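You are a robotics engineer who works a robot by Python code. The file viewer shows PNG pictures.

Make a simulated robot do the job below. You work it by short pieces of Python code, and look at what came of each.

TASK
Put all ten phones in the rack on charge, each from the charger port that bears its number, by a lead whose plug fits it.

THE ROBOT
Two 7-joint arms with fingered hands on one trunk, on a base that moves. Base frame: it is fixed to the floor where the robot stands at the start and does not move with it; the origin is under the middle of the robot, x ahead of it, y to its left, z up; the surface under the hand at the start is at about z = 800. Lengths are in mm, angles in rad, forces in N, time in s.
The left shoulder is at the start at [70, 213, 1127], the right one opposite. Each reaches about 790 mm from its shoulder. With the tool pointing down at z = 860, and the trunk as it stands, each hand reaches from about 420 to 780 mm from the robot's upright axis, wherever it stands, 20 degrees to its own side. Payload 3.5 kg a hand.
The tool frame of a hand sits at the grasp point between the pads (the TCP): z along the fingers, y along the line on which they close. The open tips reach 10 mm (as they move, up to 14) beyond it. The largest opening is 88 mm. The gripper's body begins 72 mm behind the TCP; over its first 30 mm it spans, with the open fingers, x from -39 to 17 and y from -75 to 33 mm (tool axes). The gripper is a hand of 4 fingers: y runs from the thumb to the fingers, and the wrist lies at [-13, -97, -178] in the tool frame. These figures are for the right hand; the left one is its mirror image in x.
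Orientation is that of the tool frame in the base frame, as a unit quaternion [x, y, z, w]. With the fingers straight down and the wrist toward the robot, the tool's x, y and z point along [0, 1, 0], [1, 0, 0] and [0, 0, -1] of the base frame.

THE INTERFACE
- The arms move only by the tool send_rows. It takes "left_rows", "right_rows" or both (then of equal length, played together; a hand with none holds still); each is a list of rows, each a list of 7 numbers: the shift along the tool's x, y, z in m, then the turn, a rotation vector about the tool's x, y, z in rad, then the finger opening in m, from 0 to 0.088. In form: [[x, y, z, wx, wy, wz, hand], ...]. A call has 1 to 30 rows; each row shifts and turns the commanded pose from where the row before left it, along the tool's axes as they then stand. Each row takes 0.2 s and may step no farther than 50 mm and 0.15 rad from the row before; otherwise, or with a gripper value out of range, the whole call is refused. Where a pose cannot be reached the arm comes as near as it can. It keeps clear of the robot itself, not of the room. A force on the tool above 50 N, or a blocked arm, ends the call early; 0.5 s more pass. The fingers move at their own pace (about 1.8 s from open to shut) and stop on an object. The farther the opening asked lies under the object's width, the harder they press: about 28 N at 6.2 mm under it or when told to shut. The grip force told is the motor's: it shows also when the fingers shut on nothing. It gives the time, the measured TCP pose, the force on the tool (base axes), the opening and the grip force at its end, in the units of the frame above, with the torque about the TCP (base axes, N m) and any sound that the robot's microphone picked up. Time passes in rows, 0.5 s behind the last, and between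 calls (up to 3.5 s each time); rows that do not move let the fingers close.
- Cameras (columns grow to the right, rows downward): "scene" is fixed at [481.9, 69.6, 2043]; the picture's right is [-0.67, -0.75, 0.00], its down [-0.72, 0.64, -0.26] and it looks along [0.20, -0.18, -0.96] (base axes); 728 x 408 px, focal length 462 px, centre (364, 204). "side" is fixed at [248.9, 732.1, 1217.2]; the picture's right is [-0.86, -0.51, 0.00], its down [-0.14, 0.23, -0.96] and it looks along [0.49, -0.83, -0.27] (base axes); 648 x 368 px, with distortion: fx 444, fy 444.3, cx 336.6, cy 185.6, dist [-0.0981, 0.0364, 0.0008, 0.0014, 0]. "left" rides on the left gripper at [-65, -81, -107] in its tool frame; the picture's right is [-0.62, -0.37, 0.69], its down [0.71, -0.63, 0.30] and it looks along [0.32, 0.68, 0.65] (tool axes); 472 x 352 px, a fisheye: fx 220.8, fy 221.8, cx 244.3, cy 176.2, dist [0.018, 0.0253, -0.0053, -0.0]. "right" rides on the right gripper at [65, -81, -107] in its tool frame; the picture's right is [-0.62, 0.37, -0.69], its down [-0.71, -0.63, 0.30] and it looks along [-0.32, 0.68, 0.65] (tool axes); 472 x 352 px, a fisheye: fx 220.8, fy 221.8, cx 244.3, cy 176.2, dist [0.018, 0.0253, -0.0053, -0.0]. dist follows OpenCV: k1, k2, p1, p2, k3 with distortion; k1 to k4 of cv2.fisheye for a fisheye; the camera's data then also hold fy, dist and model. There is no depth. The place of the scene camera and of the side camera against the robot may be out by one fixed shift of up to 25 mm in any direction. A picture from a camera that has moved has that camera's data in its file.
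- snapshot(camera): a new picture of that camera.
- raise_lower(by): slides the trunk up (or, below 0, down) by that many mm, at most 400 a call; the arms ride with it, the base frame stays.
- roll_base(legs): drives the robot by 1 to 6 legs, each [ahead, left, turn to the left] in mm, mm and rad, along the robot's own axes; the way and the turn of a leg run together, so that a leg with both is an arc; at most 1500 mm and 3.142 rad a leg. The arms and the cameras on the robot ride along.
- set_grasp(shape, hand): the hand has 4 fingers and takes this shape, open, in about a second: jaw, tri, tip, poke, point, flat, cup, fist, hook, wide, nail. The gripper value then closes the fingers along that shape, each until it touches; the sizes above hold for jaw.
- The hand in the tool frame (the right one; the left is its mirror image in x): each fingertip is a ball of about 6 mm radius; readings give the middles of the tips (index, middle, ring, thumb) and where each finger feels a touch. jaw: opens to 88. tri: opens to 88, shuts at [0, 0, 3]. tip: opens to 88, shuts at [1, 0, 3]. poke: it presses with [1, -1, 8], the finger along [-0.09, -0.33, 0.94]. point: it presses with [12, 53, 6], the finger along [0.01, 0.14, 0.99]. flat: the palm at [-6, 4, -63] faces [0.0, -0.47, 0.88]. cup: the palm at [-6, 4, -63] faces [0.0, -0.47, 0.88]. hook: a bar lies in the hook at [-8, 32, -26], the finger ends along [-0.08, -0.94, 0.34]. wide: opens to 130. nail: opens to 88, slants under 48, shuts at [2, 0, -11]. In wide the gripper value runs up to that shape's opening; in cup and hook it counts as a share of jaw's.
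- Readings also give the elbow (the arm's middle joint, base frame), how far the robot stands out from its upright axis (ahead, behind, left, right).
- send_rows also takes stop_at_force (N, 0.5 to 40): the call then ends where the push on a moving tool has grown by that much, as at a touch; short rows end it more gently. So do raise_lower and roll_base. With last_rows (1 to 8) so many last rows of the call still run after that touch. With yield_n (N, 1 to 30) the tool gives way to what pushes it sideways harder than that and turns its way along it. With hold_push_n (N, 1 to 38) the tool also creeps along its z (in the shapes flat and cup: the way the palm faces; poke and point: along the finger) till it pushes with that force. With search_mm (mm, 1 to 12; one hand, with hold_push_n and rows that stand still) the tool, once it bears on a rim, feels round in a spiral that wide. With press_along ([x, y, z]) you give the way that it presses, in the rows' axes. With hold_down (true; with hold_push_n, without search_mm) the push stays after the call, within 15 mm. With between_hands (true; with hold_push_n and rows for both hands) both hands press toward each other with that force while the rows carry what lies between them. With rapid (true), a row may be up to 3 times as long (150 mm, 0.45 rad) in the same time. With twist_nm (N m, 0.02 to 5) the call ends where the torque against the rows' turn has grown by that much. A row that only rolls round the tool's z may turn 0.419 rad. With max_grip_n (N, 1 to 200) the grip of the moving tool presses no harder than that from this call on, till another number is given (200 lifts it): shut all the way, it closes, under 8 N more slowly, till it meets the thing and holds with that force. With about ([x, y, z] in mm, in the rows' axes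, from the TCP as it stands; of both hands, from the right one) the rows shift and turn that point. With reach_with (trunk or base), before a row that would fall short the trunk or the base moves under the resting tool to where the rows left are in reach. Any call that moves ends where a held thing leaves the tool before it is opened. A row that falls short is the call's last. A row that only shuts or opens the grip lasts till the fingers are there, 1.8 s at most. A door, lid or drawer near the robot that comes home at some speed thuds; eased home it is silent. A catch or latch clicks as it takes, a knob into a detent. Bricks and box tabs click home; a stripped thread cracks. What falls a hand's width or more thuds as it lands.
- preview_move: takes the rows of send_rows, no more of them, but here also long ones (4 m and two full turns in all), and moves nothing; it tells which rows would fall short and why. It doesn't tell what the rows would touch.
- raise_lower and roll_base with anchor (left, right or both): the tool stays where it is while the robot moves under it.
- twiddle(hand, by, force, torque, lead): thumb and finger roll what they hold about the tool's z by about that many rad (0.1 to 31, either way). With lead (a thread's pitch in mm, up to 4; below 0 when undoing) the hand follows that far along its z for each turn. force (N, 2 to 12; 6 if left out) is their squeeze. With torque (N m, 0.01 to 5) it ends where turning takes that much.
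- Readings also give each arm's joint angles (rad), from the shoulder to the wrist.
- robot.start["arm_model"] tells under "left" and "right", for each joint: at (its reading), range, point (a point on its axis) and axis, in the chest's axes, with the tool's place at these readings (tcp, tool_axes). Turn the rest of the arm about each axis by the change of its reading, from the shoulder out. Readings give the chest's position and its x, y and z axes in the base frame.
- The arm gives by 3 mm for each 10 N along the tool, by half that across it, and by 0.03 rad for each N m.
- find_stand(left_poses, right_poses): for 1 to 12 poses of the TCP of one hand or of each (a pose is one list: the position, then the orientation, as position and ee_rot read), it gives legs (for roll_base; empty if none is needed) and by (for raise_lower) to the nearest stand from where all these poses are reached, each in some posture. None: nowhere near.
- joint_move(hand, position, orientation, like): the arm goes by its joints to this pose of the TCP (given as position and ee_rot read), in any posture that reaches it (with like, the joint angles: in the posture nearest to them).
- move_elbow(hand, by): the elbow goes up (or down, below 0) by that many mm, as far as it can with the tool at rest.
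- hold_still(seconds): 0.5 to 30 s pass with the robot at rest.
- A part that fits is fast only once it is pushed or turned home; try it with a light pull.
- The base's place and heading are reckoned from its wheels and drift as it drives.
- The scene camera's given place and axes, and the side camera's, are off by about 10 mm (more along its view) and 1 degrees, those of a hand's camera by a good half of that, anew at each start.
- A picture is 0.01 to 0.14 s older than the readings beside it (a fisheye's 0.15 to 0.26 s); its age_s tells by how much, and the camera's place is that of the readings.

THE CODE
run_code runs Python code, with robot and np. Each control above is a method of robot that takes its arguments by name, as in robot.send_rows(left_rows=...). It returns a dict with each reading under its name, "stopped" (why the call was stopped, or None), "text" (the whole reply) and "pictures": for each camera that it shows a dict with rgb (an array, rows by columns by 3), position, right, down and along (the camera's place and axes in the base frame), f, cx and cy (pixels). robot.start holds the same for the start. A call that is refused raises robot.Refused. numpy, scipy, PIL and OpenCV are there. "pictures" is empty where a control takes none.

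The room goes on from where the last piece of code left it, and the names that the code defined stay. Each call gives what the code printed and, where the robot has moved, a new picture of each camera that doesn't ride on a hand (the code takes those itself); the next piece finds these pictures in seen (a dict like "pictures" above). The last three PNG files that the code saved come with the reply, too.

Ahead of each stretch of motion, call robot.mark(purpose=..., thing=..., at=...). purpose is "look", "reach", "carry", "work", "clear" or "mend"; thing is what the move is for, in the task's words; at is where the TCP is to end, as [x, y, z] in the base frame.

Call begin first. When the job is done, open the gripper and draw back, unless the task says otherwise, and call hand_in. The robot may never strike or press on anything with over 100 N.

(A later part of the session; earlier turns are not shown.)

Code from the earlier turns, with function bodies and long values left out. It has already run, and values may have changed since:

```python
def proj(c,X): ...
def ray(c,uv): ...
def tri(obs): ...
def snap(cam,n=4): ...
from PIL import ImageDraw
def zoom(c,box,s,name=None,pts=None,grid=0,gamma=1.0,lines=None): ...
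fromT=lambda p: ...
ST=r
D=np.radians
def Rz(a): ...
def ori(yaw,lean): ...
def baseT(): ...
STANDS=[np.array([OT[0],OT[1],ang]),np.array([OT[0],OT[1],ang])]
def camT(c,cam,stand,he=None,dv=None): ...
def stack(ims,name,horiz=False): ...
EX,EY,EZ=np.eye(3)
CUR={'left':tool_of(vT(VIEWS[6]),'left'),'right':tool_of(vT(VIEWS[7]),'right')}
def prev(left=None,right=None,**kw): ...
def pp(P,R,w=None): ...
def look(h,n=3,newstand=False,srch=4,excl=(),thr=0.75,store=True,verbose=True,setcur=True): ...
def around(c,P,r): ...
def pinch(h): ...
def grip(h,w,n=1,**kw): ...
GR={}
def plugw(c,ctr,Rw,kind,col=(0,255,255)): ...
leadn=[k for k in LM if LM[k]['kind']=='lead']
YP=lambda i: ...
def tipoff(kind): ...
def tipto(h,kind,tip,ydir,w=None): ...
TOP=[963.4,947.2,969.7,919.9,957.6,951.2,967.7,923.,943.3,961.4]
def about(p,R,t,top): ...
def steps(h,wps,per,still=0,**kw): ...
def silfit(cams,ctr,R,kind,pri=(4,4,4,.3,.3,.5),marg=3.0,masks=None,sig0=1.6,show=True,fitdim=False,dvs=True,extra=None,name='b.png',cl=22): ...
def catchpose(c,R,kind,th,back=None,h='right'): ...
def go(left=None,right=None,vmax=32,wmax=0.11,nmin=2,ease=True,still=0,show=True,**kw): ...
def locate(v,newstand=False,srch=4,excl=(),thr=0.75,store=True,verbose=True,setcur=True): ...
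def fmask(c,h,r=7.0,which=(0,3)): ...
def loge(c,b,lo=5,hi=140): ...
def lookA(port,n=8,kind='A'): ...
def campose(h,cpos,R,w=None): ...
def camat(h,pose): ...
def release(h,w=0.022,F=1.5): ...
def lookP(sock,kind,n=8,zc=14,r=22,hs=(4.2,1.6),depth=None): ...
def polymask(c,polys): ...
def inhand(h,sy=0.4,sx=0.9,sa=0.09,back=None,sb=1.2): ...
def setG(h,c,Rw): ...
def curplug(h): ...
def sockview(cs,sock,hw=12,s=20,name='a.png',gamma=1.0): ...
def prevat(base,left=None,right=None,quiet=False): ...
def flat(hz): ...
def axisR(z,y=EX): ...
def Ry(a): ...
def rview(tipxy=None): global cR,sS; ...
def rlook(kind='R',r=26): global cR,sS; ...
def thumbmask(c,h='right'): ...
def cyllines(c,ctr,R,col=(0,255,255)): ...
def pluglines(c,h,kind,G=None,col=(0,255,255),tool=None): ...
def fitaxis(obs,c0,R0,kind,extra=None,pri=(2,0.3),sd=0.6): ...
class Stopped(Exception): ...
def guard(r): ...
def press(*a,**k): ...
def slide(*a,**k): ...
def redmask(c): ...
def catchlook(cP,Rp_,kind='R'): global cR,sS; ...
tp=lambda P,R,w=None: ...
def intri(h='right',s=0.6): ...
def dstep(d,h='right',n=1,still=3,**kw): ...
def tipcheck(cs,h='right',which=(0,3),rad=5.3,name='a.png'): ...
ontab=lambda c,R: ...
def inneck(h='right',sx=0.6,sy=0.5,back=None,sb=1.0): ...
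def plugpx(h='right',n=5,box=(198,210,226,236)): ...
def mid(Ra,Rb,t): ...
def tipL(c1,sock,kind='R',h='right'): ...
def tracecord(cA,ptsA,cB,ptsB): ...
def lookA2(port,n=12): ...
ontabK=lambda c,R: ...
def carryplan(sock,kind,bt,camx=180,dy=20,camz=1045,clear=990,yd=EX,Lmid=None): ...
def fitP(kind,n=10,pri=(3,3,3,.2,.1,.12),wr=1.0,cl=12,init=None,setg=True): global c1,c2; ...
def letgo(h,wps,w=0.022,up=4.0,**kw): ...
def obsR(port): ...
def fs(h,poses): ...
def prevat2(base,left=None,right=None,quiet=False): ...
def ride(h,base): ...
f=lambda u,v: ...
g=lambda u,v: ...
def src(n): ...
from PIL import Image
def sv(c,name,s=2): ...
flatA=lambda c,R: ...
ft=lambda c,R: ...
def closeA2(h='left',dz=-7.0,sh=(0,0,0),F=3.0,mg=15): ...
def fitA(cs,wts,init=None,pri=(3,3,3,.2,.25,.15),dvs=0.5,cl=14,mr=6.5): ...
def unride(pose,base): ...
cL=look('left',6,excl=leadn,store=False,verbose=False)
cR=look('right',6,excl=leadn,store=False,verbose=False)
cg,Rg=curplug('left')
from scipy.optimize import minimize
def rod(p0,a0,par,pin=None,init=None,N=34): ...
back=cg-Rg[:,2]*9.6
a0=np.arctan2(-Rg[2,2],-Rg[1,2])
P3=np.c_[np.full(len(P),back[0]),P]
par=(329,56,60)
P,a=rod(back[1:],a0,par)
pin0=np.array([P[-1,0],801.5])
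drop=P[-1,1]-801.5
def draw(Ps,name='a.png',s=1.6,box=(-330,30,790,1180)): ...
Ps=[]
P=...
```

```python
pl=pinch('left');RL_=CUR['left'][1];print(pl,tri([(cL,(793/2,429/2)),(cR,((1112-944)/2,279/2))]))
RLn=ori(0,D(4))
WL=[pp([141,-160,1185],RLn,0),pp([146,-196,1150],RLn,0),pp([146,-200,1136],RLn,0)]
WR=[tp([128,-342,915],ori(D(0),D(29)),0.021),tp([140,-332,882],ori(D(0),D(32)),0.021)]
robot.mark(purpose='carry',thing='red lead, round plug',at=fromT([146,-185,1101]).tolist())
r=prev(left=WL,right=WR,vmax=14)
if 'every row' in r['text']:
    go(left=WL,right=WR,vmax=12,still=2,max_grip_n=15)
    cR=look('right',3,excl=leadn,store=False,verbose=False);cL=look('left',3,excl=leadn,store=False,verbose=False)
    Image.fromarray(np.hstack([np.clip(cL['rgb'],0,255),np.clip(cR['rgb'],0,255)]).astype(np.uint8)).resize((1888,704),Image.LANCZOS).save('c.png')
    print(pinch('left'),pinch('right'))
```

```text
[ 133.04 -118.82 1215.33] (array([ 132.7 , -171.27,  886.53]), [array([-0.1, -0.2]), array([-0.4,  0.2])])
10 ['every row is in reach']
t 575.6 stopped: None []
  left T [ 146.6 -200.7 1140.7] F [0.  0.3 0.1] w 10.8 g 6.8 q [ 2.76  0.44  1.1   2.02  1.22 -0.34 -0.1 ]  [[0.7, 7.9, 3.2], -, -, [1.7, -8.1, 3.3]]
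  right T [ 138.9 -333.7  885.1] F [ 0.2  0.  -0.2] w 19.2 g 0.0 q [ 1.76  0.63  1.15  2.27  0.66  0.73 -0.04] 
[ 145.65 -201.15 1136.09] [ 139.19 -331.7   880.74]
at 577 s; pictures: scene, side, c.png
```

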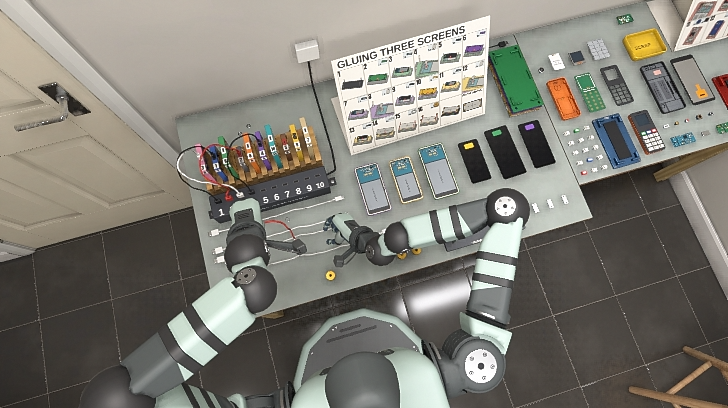

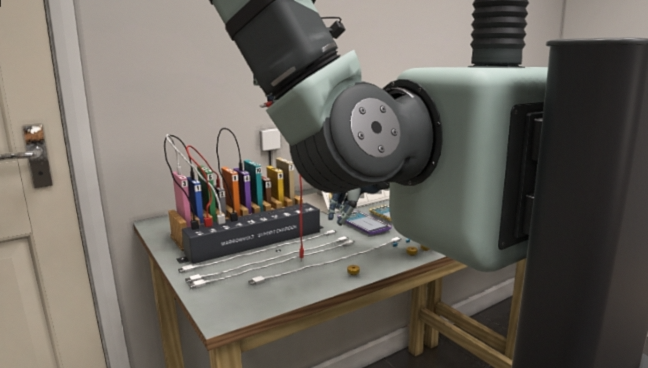

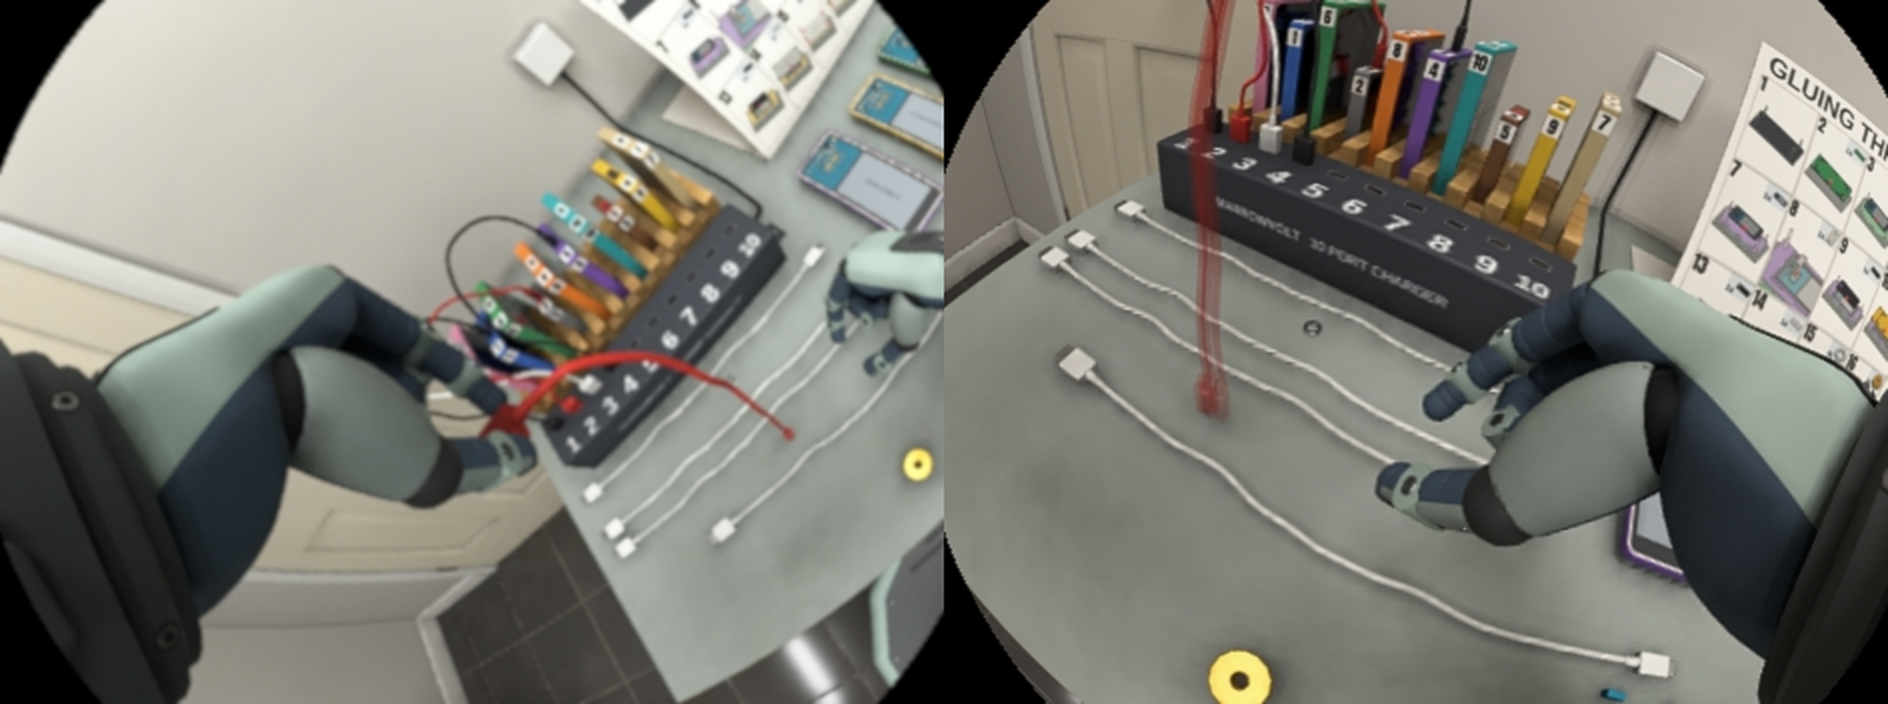

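```python
WL=[pp([146,-201,1128],RLn,0),pp([146,-222,1119],RLn,0),pp([146,-212,1109],RLn,0),pp([146,-195,1104],RLn,0)]
go(left=WL,vmax=6,still=1,max_grip_n=15)
cR=look('right',6,excl=leadn,store=False,verbose=False);cL=look('left',6,excl=leadn,store=False,verbose=False);sS=camT(snap('side',6),'side',STANDS[0])
Image.fromarray(np.hstack([np.clip(cL['rgb'],0,255),np.clip(cR['rgb'],0,255)]).astype(np.uint8)).resize((1888,704),Image.LANCZOS).save('c.png')
zoom(sS,(270,170,370,275),7,'a.png',grid=10)
```

```text
t 580.8 stopped: None []
  left T [ 147.8 -195.3 1108.4] F [-0.4 -0.2 -0.2] w 12.0 g 6.9 q [ 2.7   0.47  1.08  2.12  1.19 -0.24 -0.04]  [[0.3, 7.3, 3.3], -, -, [0.9, -7.8, 3.4]]
at 581 s; pictures: scene, side, c.png, a.png
```

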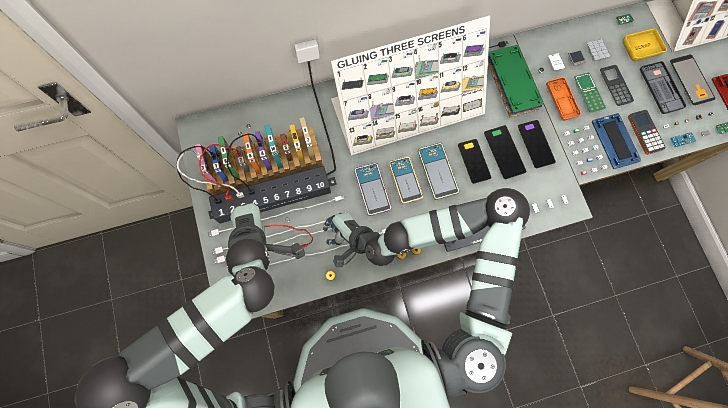

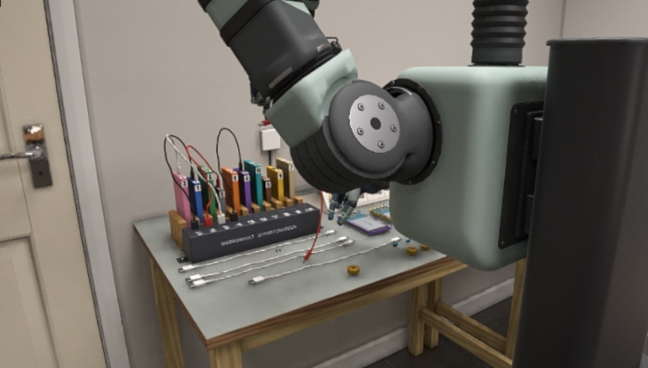

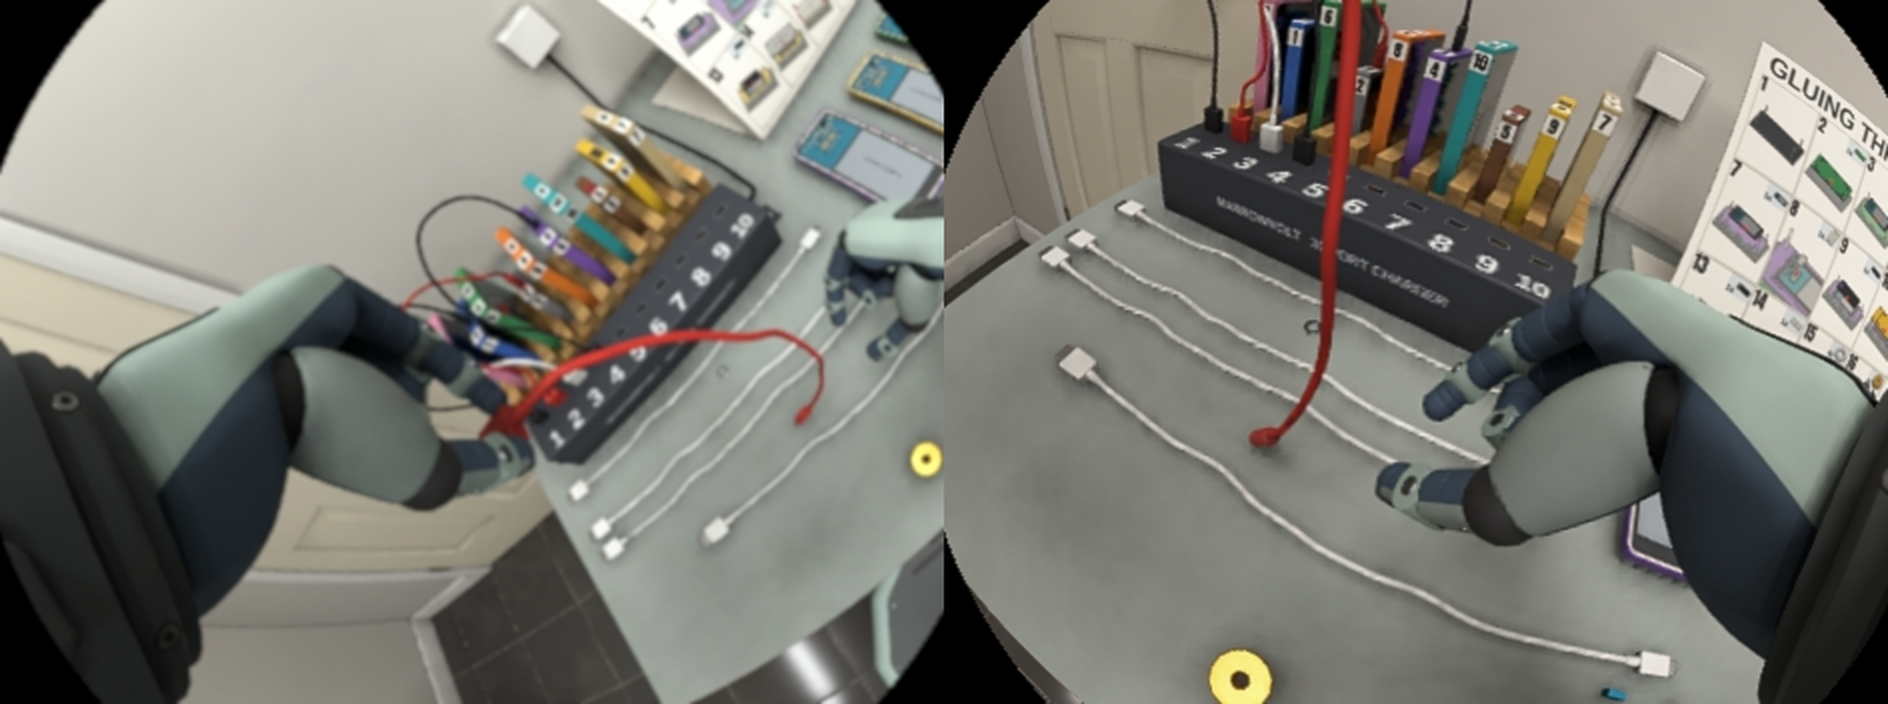

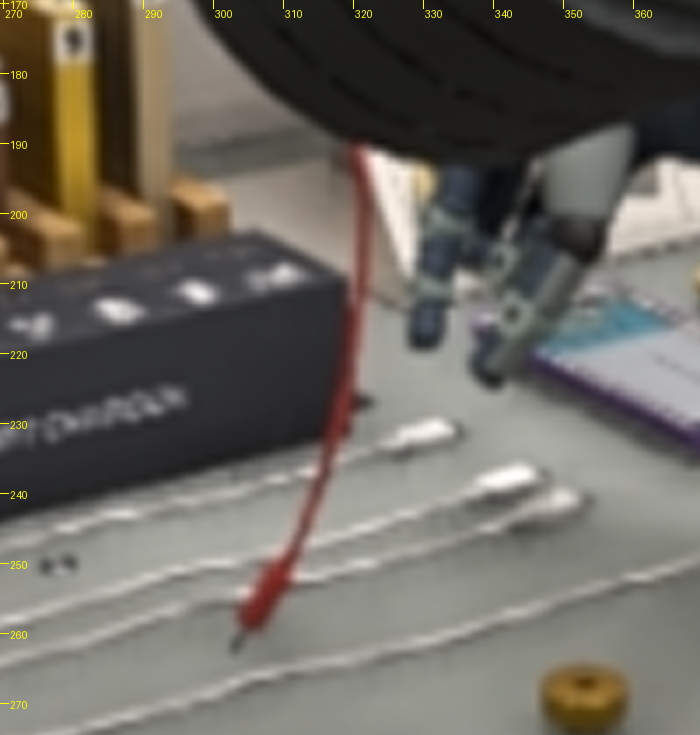

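```python
cR=look('right',10,excl=leadn,store=False,verbose=False);cL=look('left',10,excl=leadn,store=False,verbose=False);sS=camT(snap('side',10),'side',STANDS[0])
X0,e=tri([(cL,(803/2,416/2)),(cR,((1263-944)/2,437/2)),(sS,(307,255))]);print(X0,e)
cP,Rp_=silfit([(cR,1.0),(cL,1.0),(sS,0.8)],X0,axisR([0.1,0.55,-0.83]),'R',extra=ontab,cl=12,pri=(4,4,4,.3,.3,.01),dvs=0.25)
print(cP+18*Rp_[:,2],cP-14.3*Rp_[:,2])
```

```text
[ 140.32 -264.05  816.78] [array([-0.5, -0.5]), array([-0.9,  0.1]), array([0.4, 0.1])]
ctr [ 141.16 -264.33  815.93] axis [ 0.11  0.57 -0.82] width dir [ 0.99 -0.06  0.09] 
 q [-0.7   0.78  0.64] [-0.58  1.27  0.  ] sd [0.25 0.28 0.34] [0.9  0.92 0.57] dim [ 7.9  7.9 20. ] px [-0.02  0.16 -0.19 -0.1  -0.06  0.02] cost 77.2
[ 143.14 -254.11  801.24] [ 139.58 -272.44  827.6 ]
at 581 s; pictures: b.png
```

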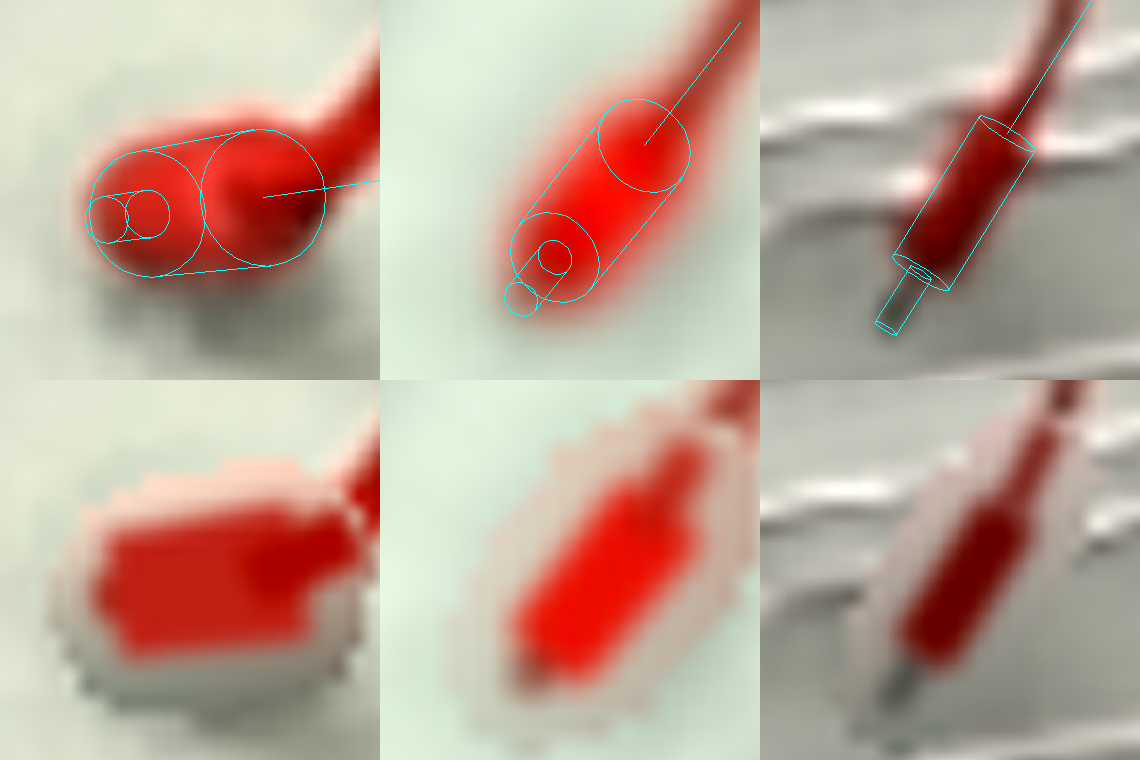

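```python
pR=[((x-944)/2,y/2) for x,y in [(1285,427),(1300,410),(1313,387),(1323,355),(1328,310),(1331,250),(1340,150),(1350,40)]]
pLl=[(x/2,y/2) for x,y in [(808,410),(817,396),(822,378),(820,360),(810,345),(792,335),(770,333),(740,337),(700,336),(660,338),(620,348)]]
Cd=tracecord(cR,pR,cL,pLl)
for th_ in (88,95):
    Pn,Rt=catchpose(cP,axisR(Rp_[:,2]),'R',D(th_),back=14.3);p0=tp(Pn,Rt)[0];print(th_,Pn,Rt[:,2]);print((Cd-p0)@Rt)
```

```text
(170.5, 213.5) [ 135. -282.  850.] 0.0
(178.0, 205.0) [ 135. -289.  868.] 0.1
(184.5, 193.5) [ 136. -293.  886.] 0.0
(189.5, 177.5) [ 136. -296.  903.] 0.1
(192.0, 155.0) [ 134. -297.  924.] 0.1
(193.5, 125.0) [ 134. -296.  943.] 0.1
(198.0, 75.0) [ 176. -271.  946.] 0.1
(203.0, 20.0) [ 137. -291.  989.] 0.9
88 [ 139.58 -272.44  827.6 ] [ 0.11  0.6  -0.8 ]
[[   6.17   -2.18  -20.85]
 [  11.57   -0.05  -39.51]
 [  18.41    1.91  -56.5 ]
 [  26.93    4.17  -71.59]
 [  38.51    4.29  -88.78]
 [  50.8     5.46 -103.63]
 [  72.29   46.51  -87.1 ]
 [  82.33   12.65 -136.77]]
95 [ 139.58 -272.44  827.6 ] [ 0.11  0.49 -0.86]
[[   3.27   -2.18  -21.37]
 [   6.36   -0.05  -40.54]
 [  11.07    1.91  -58.24]
 [  17.69    4.17  -74.25]
 [  27.09    4.29  -92.74]
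 [  37.48    5.46 -108.97]
 [  60.82   46.51  -95.18]
 [  64.74   12.65 -145.7 ]]
at 581 s; pictures: none, as the robot has not moved
```

```python
Pn,Rt=catchpose(cP,axisR(Rp_[:,2]),'R',D(91),back=14.3)
robot.mark(purpose='reach',thing='red lead, round plug',at=fromT(Pn).tolist())
WR=[tp(Pn-24*Rt[:,0]-14*Rt[:,2],Rt,0.017),tp(Pn-10*Rt[:,0]-1*Rt[:,2],Rt,0.015),tp(Pn-0.5*Rt[:,0],Rt,0.015)]
r=prev(right=WR)
if 'every row' in r['text']:
    go(right=WR,vmax=12,still=2)
    catchlook(cP,Rp_,'R')
    cL=look('left',10,excl=leadn,store=False,verbose=False)
    cP2,Rp2=silfit([(cR,1.0),(cL,1.0),(sS,0.6)],cP,Rp_,'R',extra=ontab,cl=12,pri=(2,2,2,.1,.1,.01),dvs=0.25,masks=[fmask(c,'right',6.5) for c in (cR,cL,sS)])
    p,R=CUR['right'];print('neck in tool',R.T@(cP2-14.3*Rp2[:,2]-p),'axis',R.T@Rp2[:,2],'first fit',R.T@(Pn-p))
```

```text
5 ['every row is in reach']
t 583.3 stopped: None []
  right T [ 141.2 -274.5  830.9] F [-0.4  0.2  0.1] w 12.2 g 0.0 q [ 1.48  0.43  1.16  2.11  0.46  1.04 -0.21] 
[ 140.55 -272.76  826.53] [[0.0, 12.4, 4.5], [-7.7, -3.6, -38.9], [-21.0, -5.8, -46.1], [0.9, -13.8, 3.0]]
ctr [ 141.31 -264.11  816.23] axis [ 0.11  0.54 -0.84] width dir [ 0.99 -0.06  0.09] 
 q [ 0.34  0.16 -0.1 ] [ 0.05 -1.96 -0.  ] sd [0.23 0.28 0.3 ] [0.88 0.72 0.57] dim [ 7.9  7.9 20. ] px [-0.    0.12 -0.1  -0.06 -0.13 -0.05] cost 87.3
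neck in tool [ 1.69 -1.41  2.87] axis [-0.02 -0.    1.  ] first fit [ 0.86 -1.58  2.98]
at 583 s; pictures: scene, side, a.png, b.png
```

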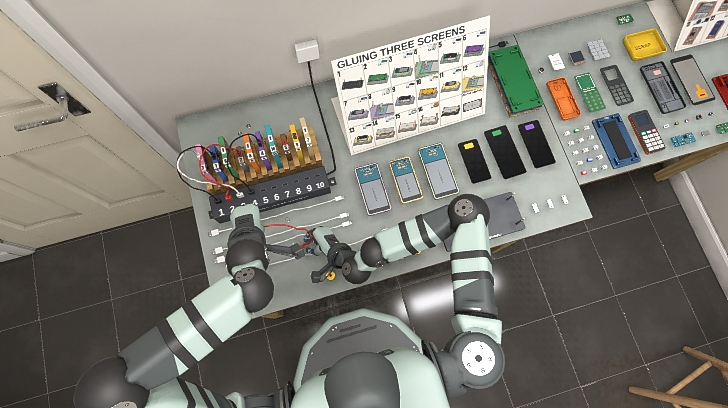

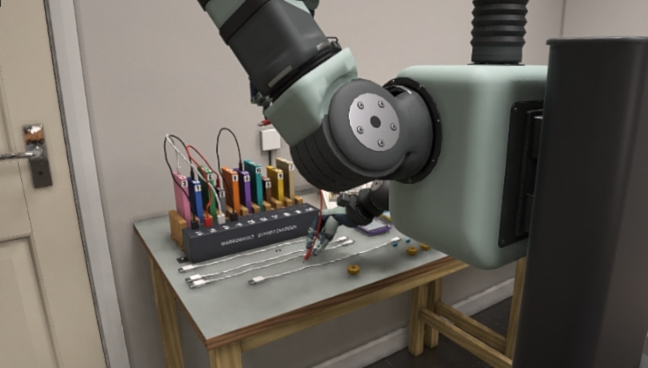

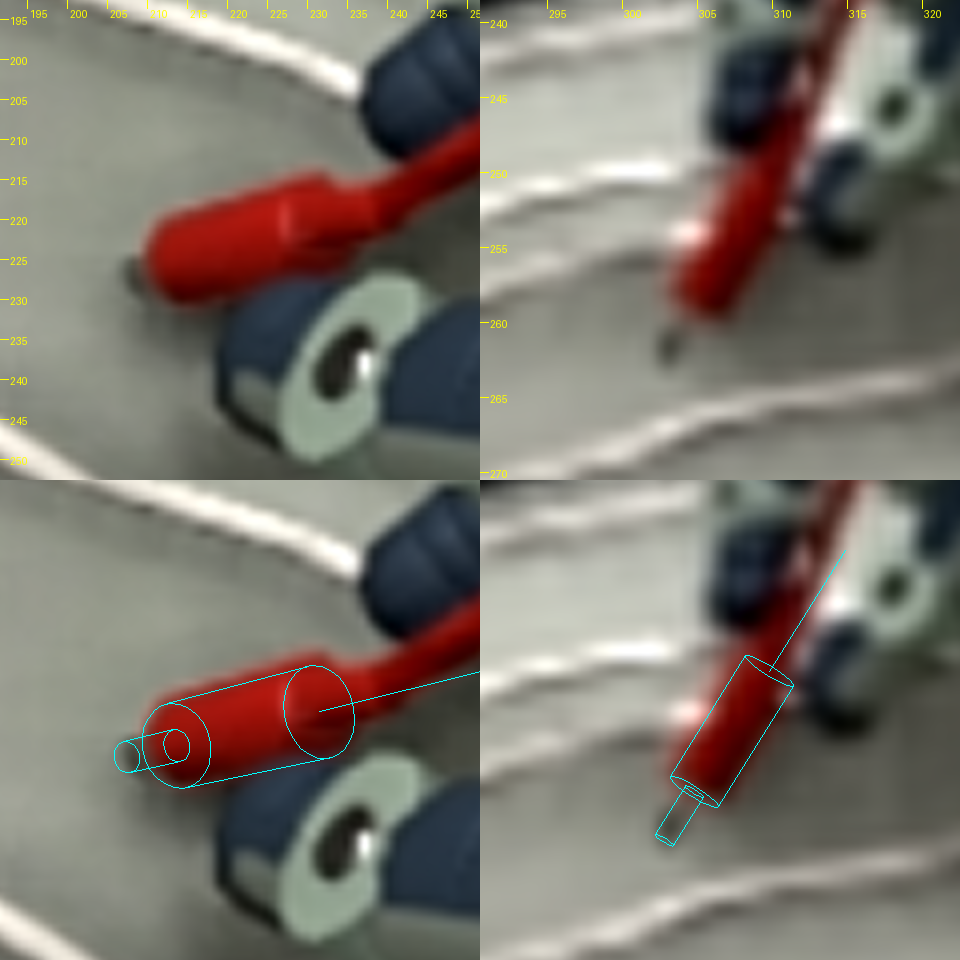

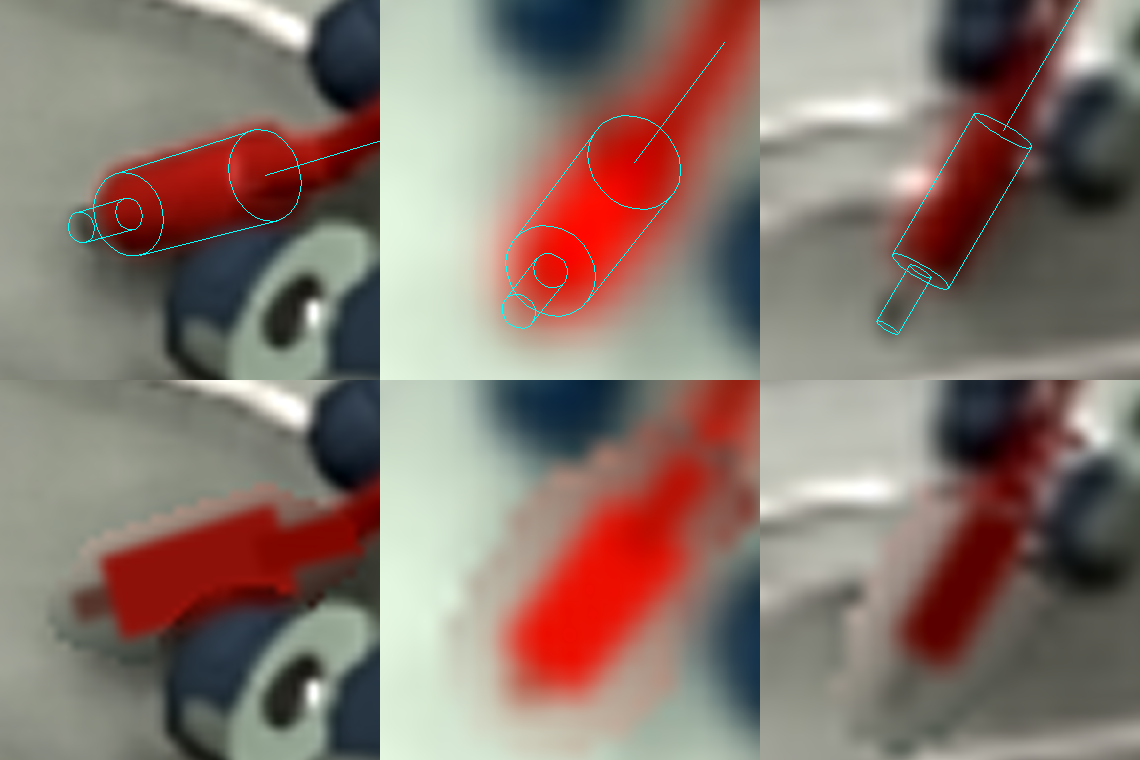

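```python
p,R=CUR['right']
steps('right',[(p+R@np.array([1.1,-0.7,0.0]),R)],[1],still=1)
r=grip('right',0.005,n=3,max_grip_n=3);print(ST['right_fingertips'],ST.get('right_touch'))
cP,Rp_=cP2,Rp2
catchlook(cP,Rp_,'R');print(plugpx()[0])
```

```text
t 584.0 stopped None [] cmd [-0.69  0.96  0.55] read [-1.03  0.27  1.8 ] F [-0.67 -0.67 -0.1 ] g 0.1 None
t 585.3 stopped: None []
  right T [ 140.2 -273.8  832.9] F [-0.1 -0.   0.1] w 8.1 g 3.5 q [ 1.48  0.43  1.17  2.11  0.47  1.04 -0.2 ]  [[1.0, 2.0, 3.0], -, -, [1.6, -1.9, 1.4]]
[[1.6, 7.7, 3.2], [-7.8, -2.9, -43.2], [-20.3, -5.5, -51.0], [0.2, -7.5, 2.3]] [[1.0, 2.0, 3.0], None, None, [1.6, -1.9, 1.4]]
[ 140.46 -271.66  827.11] [[1.6, 7.7, 3.2], [-7.8, -2.9, -43.2], [-20.3, -5.5, -51.0], [0.2, -7.5, 2.3]]
[212.61 226.02]
at 585 s; pictures: scene, side, a.png
```

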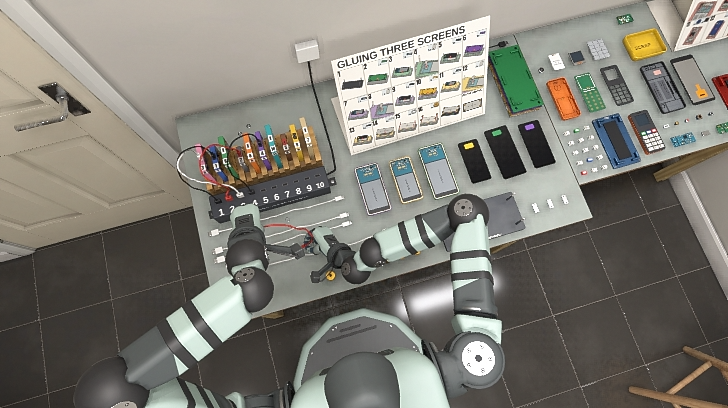

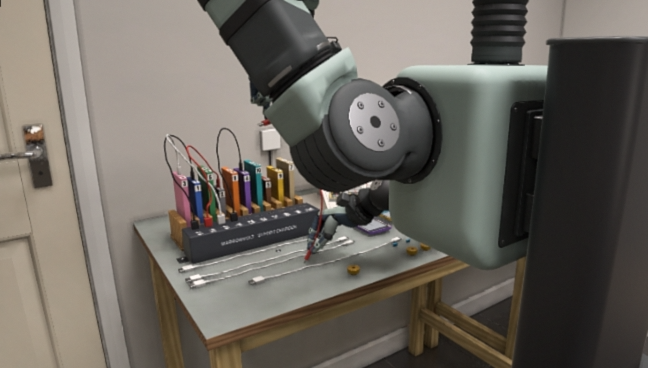

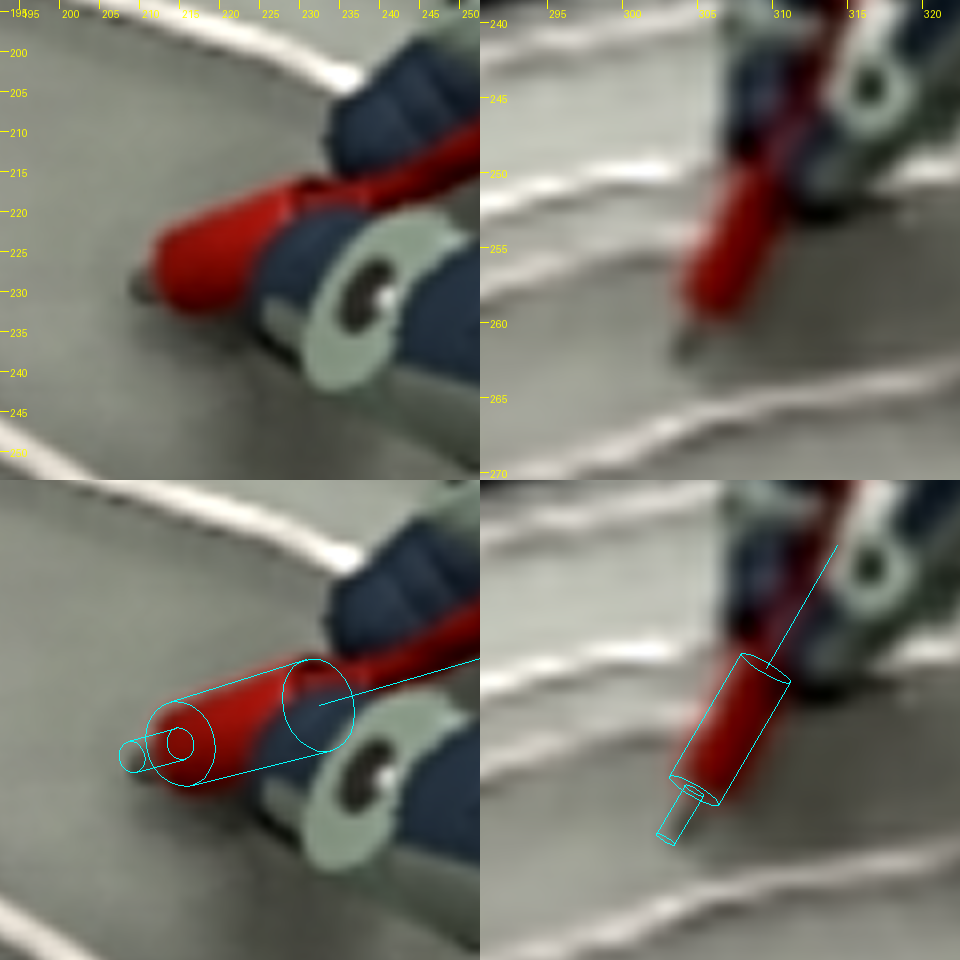

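```python
cL=look('left',10,excl=leadn,store=False,verbose=False)
cP3,Rp3=silfit([(cR,1.0),(cL,1.0),(sS,0.6)],cP,Rp_,'R',extra=inneck('right'),cl=12,pri=(2,2,2,.1,.1,.01),dvs=0.25,masks=[fmask(c,'right',6.5) for c in (cR,cL,sS)])
setG('right',cP3,axisR(Rp3[:,2],CUR['right'][1][:,1]));print(GR['right'])
sock=np.array([400,YP(8),TOP[7]]);print(sock)
Lobs=campose('left',[180,sock[1]+20,1028],ori(D(45),D(-38)));print(Lobs[0],Lobs[1])
sc=camT(snap('scene',8),'scene',STANDS[0])
stack([zoom(sS,(150,115,310,255),5,grid=10),zoom(sc,(170,105,345,230),5.6,grid=10)],'a.png',True)
zoom(cL,(180,40,400,210),5,'c.png',grid=10)
```

```text
ctr [ 141.22 -264.46  815.84] axis [ 0.07  0.52 -0.85] width dir [ 1.   -0.04  0.06] 
 q [-0.51 -0.1   0.12] [ 2.27 -1.64  0.  ] sd [0.31 0.33 0.74] [1.23 0.97 0.57] dim [ 7.9  7.9 20. ] px [-0.01 -0.03 -0.15 -0.15 -0.22 -0.05] cost 60.5
(array([-0.27, -1.43, 17.17]), array([[ 1.  , -0.  , -0.04],
       [-0.  ,  1.  , -0.04],
       [ 0.04,  0.04,  1.  ]]))
[ 400.   -289.98  923.  ]
[ 250.14 -220.89  904.23] [[-0.56  0.71  0.44]
 [ 0.56  0.71 -0.44]
 [-0.62  0.   -0.79]]
at 585 s; pictures: b.png, a.png, c.png
```

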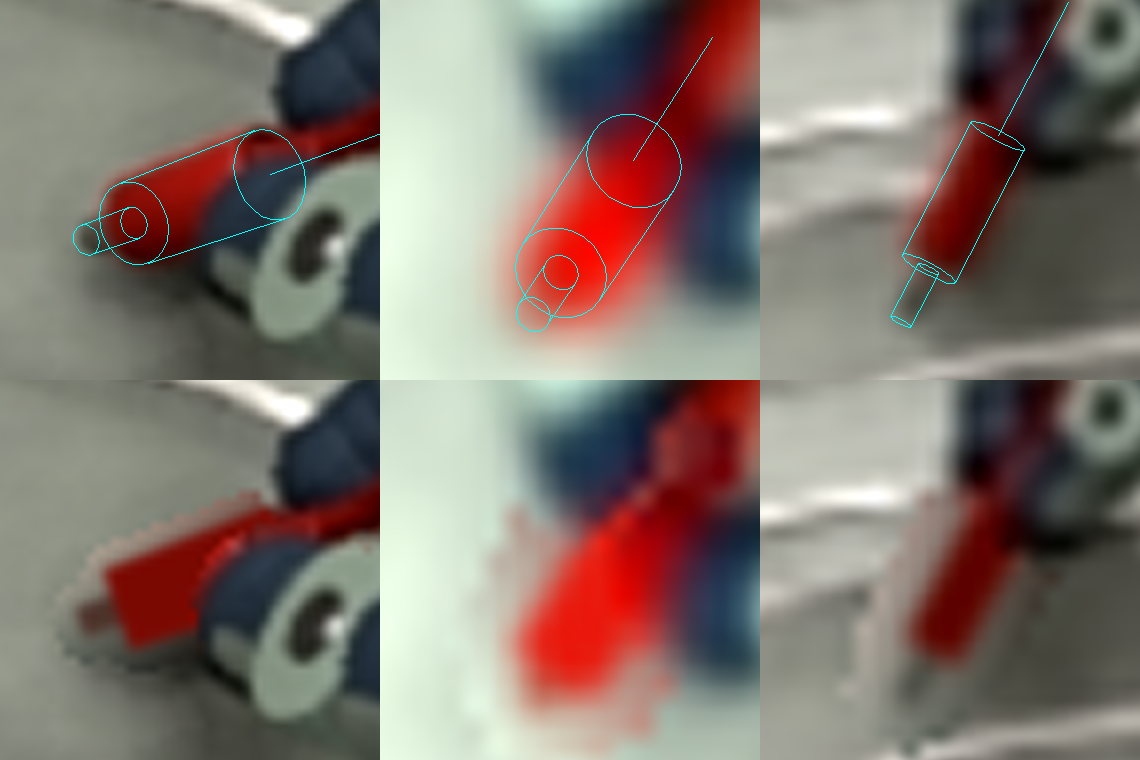

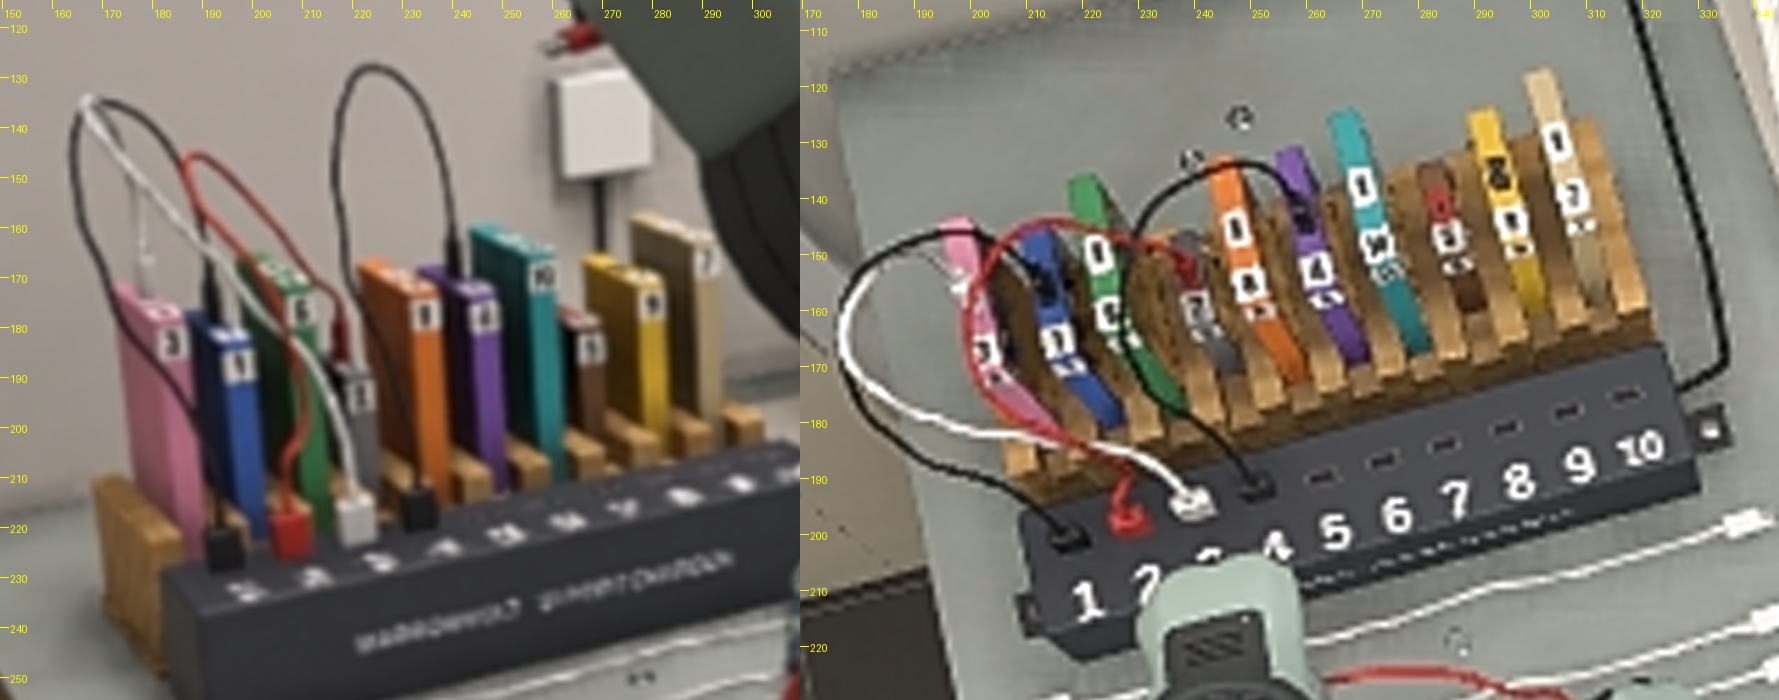

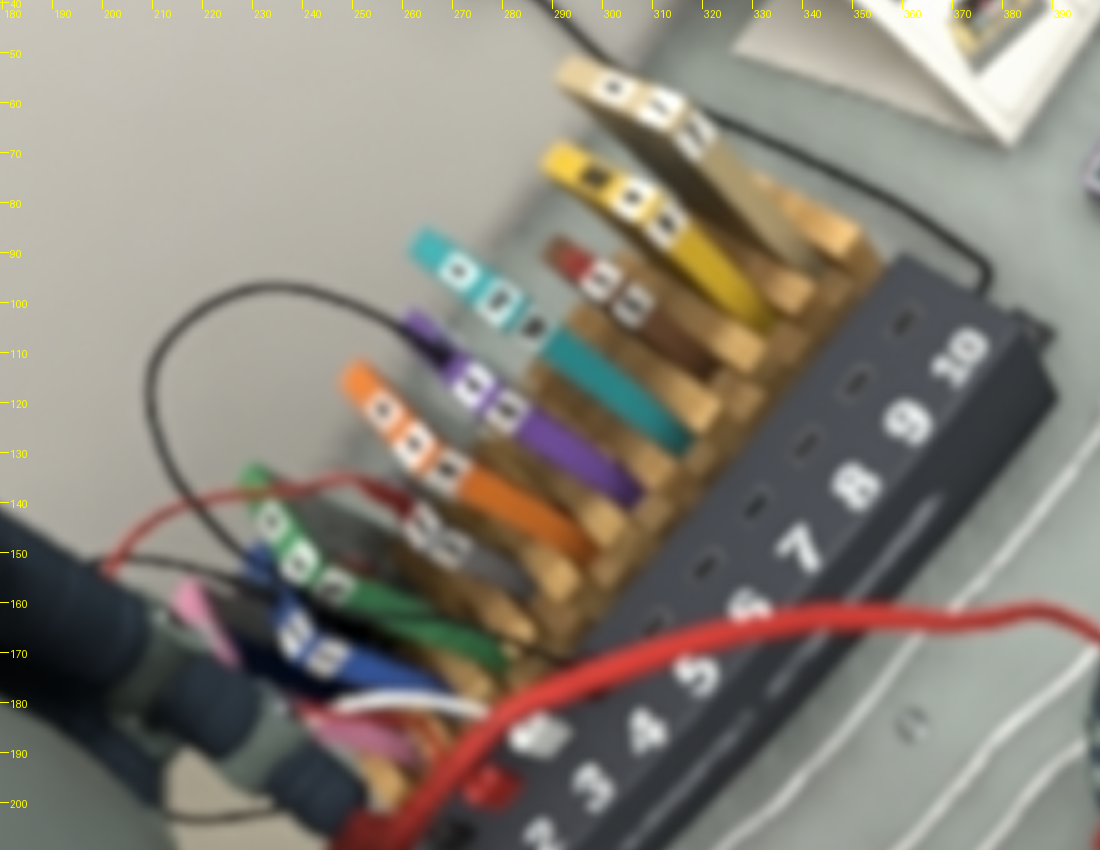

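```python
def tracecord2(cA,ptsA,cB,ptsB,rng=(60,400),show=True):
    ptsB=np.array(ptsB,float);dense=np.concatenate([np.linspace(a,b,30) for a,b in zip(ptsB[:-1],ptsB[1:])]);out=[]
    for uv in ptsA:
        d=ray(cA,uv)[0];ts=np.arange(*rng,0.5);P=cA['position']+ts[:,None]*d;q=proj(cB,P);e=np.linalg.norm(q[:,None]-dense[None],axis=2).min(1)
        loc=[i for i in range(1,len(e)-1) if e[i]<=e[i-1] and e[i]<e[i+1] and e[i]<2.0] or [e.argmin()]
        i=min(loc,key=lambda i:np.linalg.norm(P[i]-out[-1])) if out else min(loc,key=lambda i:e[i]);out.append(P[i])
    if show: print(np.round(out))
    return np.array(out)
pl_=[(262,107),(250,100),(236,97),(224,99),(214,106),(210,116),(211,128),(218,141),(228,150),(245,158),(265,165),(285,170)]
ps_=[(240,163),(239,152),(236,140),(231,131),(224,127.5),(219,132),(216.7,143),(217,157),(219,173),(224,187),(229,199),(233,211)]
CORD={}
CORD[4]=tracecord2(cL,pl_,sS,ps_,(200,460))
def camp(h,p,R): return p+R@np.array([65 if h=='right' else -65,-81,-107.])
for yaw in (0,10,20):
    yd=Rz(D(yaw))@EX;ph,Rh,_=tipto('right','R',sock+[0,0,5],yd);cp=camp('right',ph,Rh);print(yaw,ph,cp,np.linalg.norm(CORD[4]-cp,axis=1).min())
```

```text
[[ 397. -230.  969.]
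 [ 399. -229.  997.]
 [ 394. -221. 1027.]
 [ 387. -210. 1047.]
 [ 379. -193. 1059.]
 [ 363. -180. 1063.]
 [ 353. -166. 1056.]
 [ 340. -156. 1040.]
 [ 332. -152. 1020.]
 [ 329. -151.  985.]
 [ 322. -157.  945.]
 [ 313. -167.  905.]]
0 [ 400.72 -290.46  963.21] [ 315.24 -230.25 1069.53] 69.37678165761444
10 [ 400.79 -290.33  963.21] [ 306.16 -245.88 1069.53] 87.00461361784755
20 [ 400.84 -290.19  963.21] [ 299.93 -262.84 1069.53] 104.07834493197402
at 585 s; pictures: none, as the robot has not moved
```

```python
yd=Rz(D(10))@EX
b0=baseT()
Lobs=campose('left',[180,sock[1]+20,1028],ori(D(45),D(-38)))
Rh=tipto('right','R',[sock[0]-3,sock[1]-2,sock[2]+24],yd)
(pl,Rl),(pr,Rr)=CUR['left'],CUR['right'];Le=Lobs[0];Re=Rh[0]
WL=[(pl+[3,10,-3],mid(Rl,Lobs[1],0.1),None),(0.65*pl+0.35*Le+[-15,45,10],mid(Rl,Lobs[1],0.45),None),(0.3*pl+0.7*Le+[-15,35,10],mid(Rl,Lobs[1],0.8),None),(0.08*pl+0.92*Le+[-5,12,4],mid(Rl,Lobs[1],0.96),None),(Le,Lobs[1],None)]
WR=[(pr+[4,-4,28],mid(Rr,Rh[1],0.1),None),(np.array([215,-300,935.]),mid(Rr,Rh[1],0.45),None),(np.array([315,-305,1005.]),mid(Rr,Rh[1],0.8),None),(Re+[-15,-3,28],mid(Rr,Rh[1],0.97),None),(Re,Rh[1],None)]
print([np.linalg.norm(a[0]-b[0]).round() for a,b in zip([(pl,)]+WL,[(pr,)]+WR)],[w[0] for w in WL])
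r=prev(left=WL,right=WR,vmax=26,wmax=0.09)
print(prev(left=WL+[WL[-1]],right=WR+[tipto('right','R',sock-[0,0,9],yd)],vmax=40,wmax=0.14)['text'][:30])
```

```text
[np.float64(289.0), np.float64(264.0), np.float64(186.0), np.float64(171.0), np.float64(191.0), np.float64(182.0)] [array([ 149.34, -184.82, 1104.82]), array([ 167.67, -158.94, 1046.57]), array([ 204.  , -178.07,  975.31]), array([ 236.83, -206.8 ,  924.52]), array([ 250.14, -220.89,  904.23])]
16 ['every row is in reach']
12 ['every row is in reach']
every row is in reach
left fin
at 585 s; pictures: scene, side
```

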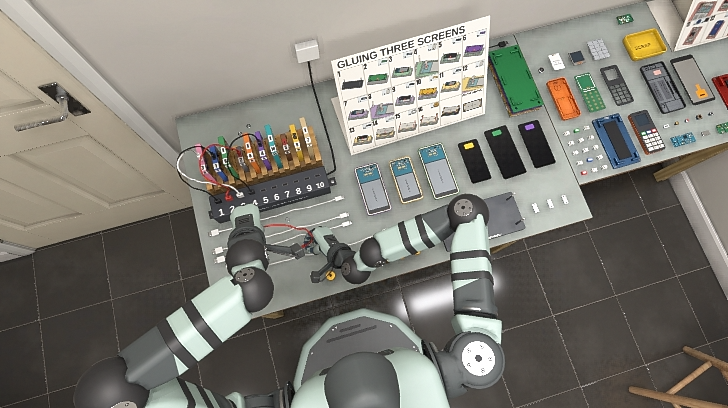

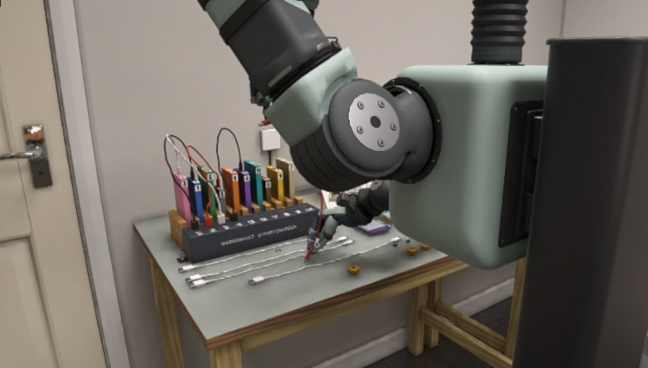

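```python
robot.mark(purpose='carry',thing='red lead to phone 5 (brown)',at=fromT(Re).tolist())
r=go(left=WL,right=WR,vmax=22,wmax=0.08,still=1);guard(r)
print(ST['right_fingertips'],ST.get('right_touch'))
def fitR(n=10,init=None,pri=(2,2,2,0.25,0.12,0.01),wr=1.0,side=False):
    c1=look('left',n,excl=leadn,verbose=False,store=False);c2=look('right',n,excl=leadn,verbose=False,store=False)
    cg,Rg=init or curplug('right');cs=[(c1,1.0),(c2,wr)]
    c3,R3=silfit(cs,cg,Rg,'R',masks=[fmask(c,'right',6.5) for c,_ in cs],cl=12,extra=inneck('right',back=14.3,sb=1.2),dvs=0.3,pri=pri)
    p,R=CUR['right'];setG('right',c3,axisR(R3[:,2],R[:,1]));print('tool',GR['right'][0],GR['right'][1][:,2],'tip-sock',c3+tipoff('R')*R3[:,2]-sock,'nlm',len(c1['v'].get('M',{})),len(c2['v'].get('M',{})))
    ims=[]
    for c,r_ in((c1,24),(c2,28)):
        b=around(c,c3,r_);e=loge(c,b,6,230);ims.append(stack([zoom(e,b,240/r_,grid=5),zoom(e,b,240/r_,lines=plugw(c,c3,R3,'R'))],None))
    stack(ims,'a.png',True);return c1,c2
c1,c2_=fitR()
Image.fromarray(np.hstack([np.clip(c1['rgb'],0,255),np.clip(c2_['rgb'],0,255)]).astype(np.uint8)).resize((1888,704),Image.LANCZOS).save('c.png')
```

```text
t 589.6 stopped: None []
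  left T [ 252.5 -220.3  904.7] F [ 0.4  0.4 -1.2] w 12.0 g 6.3 q [2.05 0.3  0.86 2.04 1.05 0.71 1.13]  [[0.0, 8.1, 2.5], -, -, [1.1, -8.5, 2.6]]
  right T [ 399.5 -291.2  984.9] F [ 1.1  0.  -0.2] w 8.1 g 3.6 q [ 1.83 -0.23  1.14  0.46  0.95 -0.2  -0.87]  [[0.1, 2.1, 2.6], -, -, [1.0, -3.4, 2.0]]
[[1.6, 7.7, 3.2], [-7.8, -2.9, -43.2], [-20.3, -5.5, -51.0], [0.2, -7.5, 2.3]] [[0.1, 2.1, 2.6], None, None, [1.0, -3.4, 2.0]]
ctr [ 395.88 -290.42  966.18] axis [-0.21 -0.02 -0.98] width dir [ 0.96  0.17 -0.21] 
 q [ 0.29 -2.26 -1.18] [12.1  0.6  0. ] sd [0.21 0.3  0.32] [1.03 0.47 0.57] dim [ 7.9  7.9 20. ] px [-0.32  0.07  0.17  0.13] cost 108.4
tool [ 0.07 -3.64 15.91] [-0.03 -0.25  0.97] tip-sock [-7.86 -0.88 25.58] nlm 20 15
at 590 s; pictures: scene, side, b.png, a.png, c.png
```

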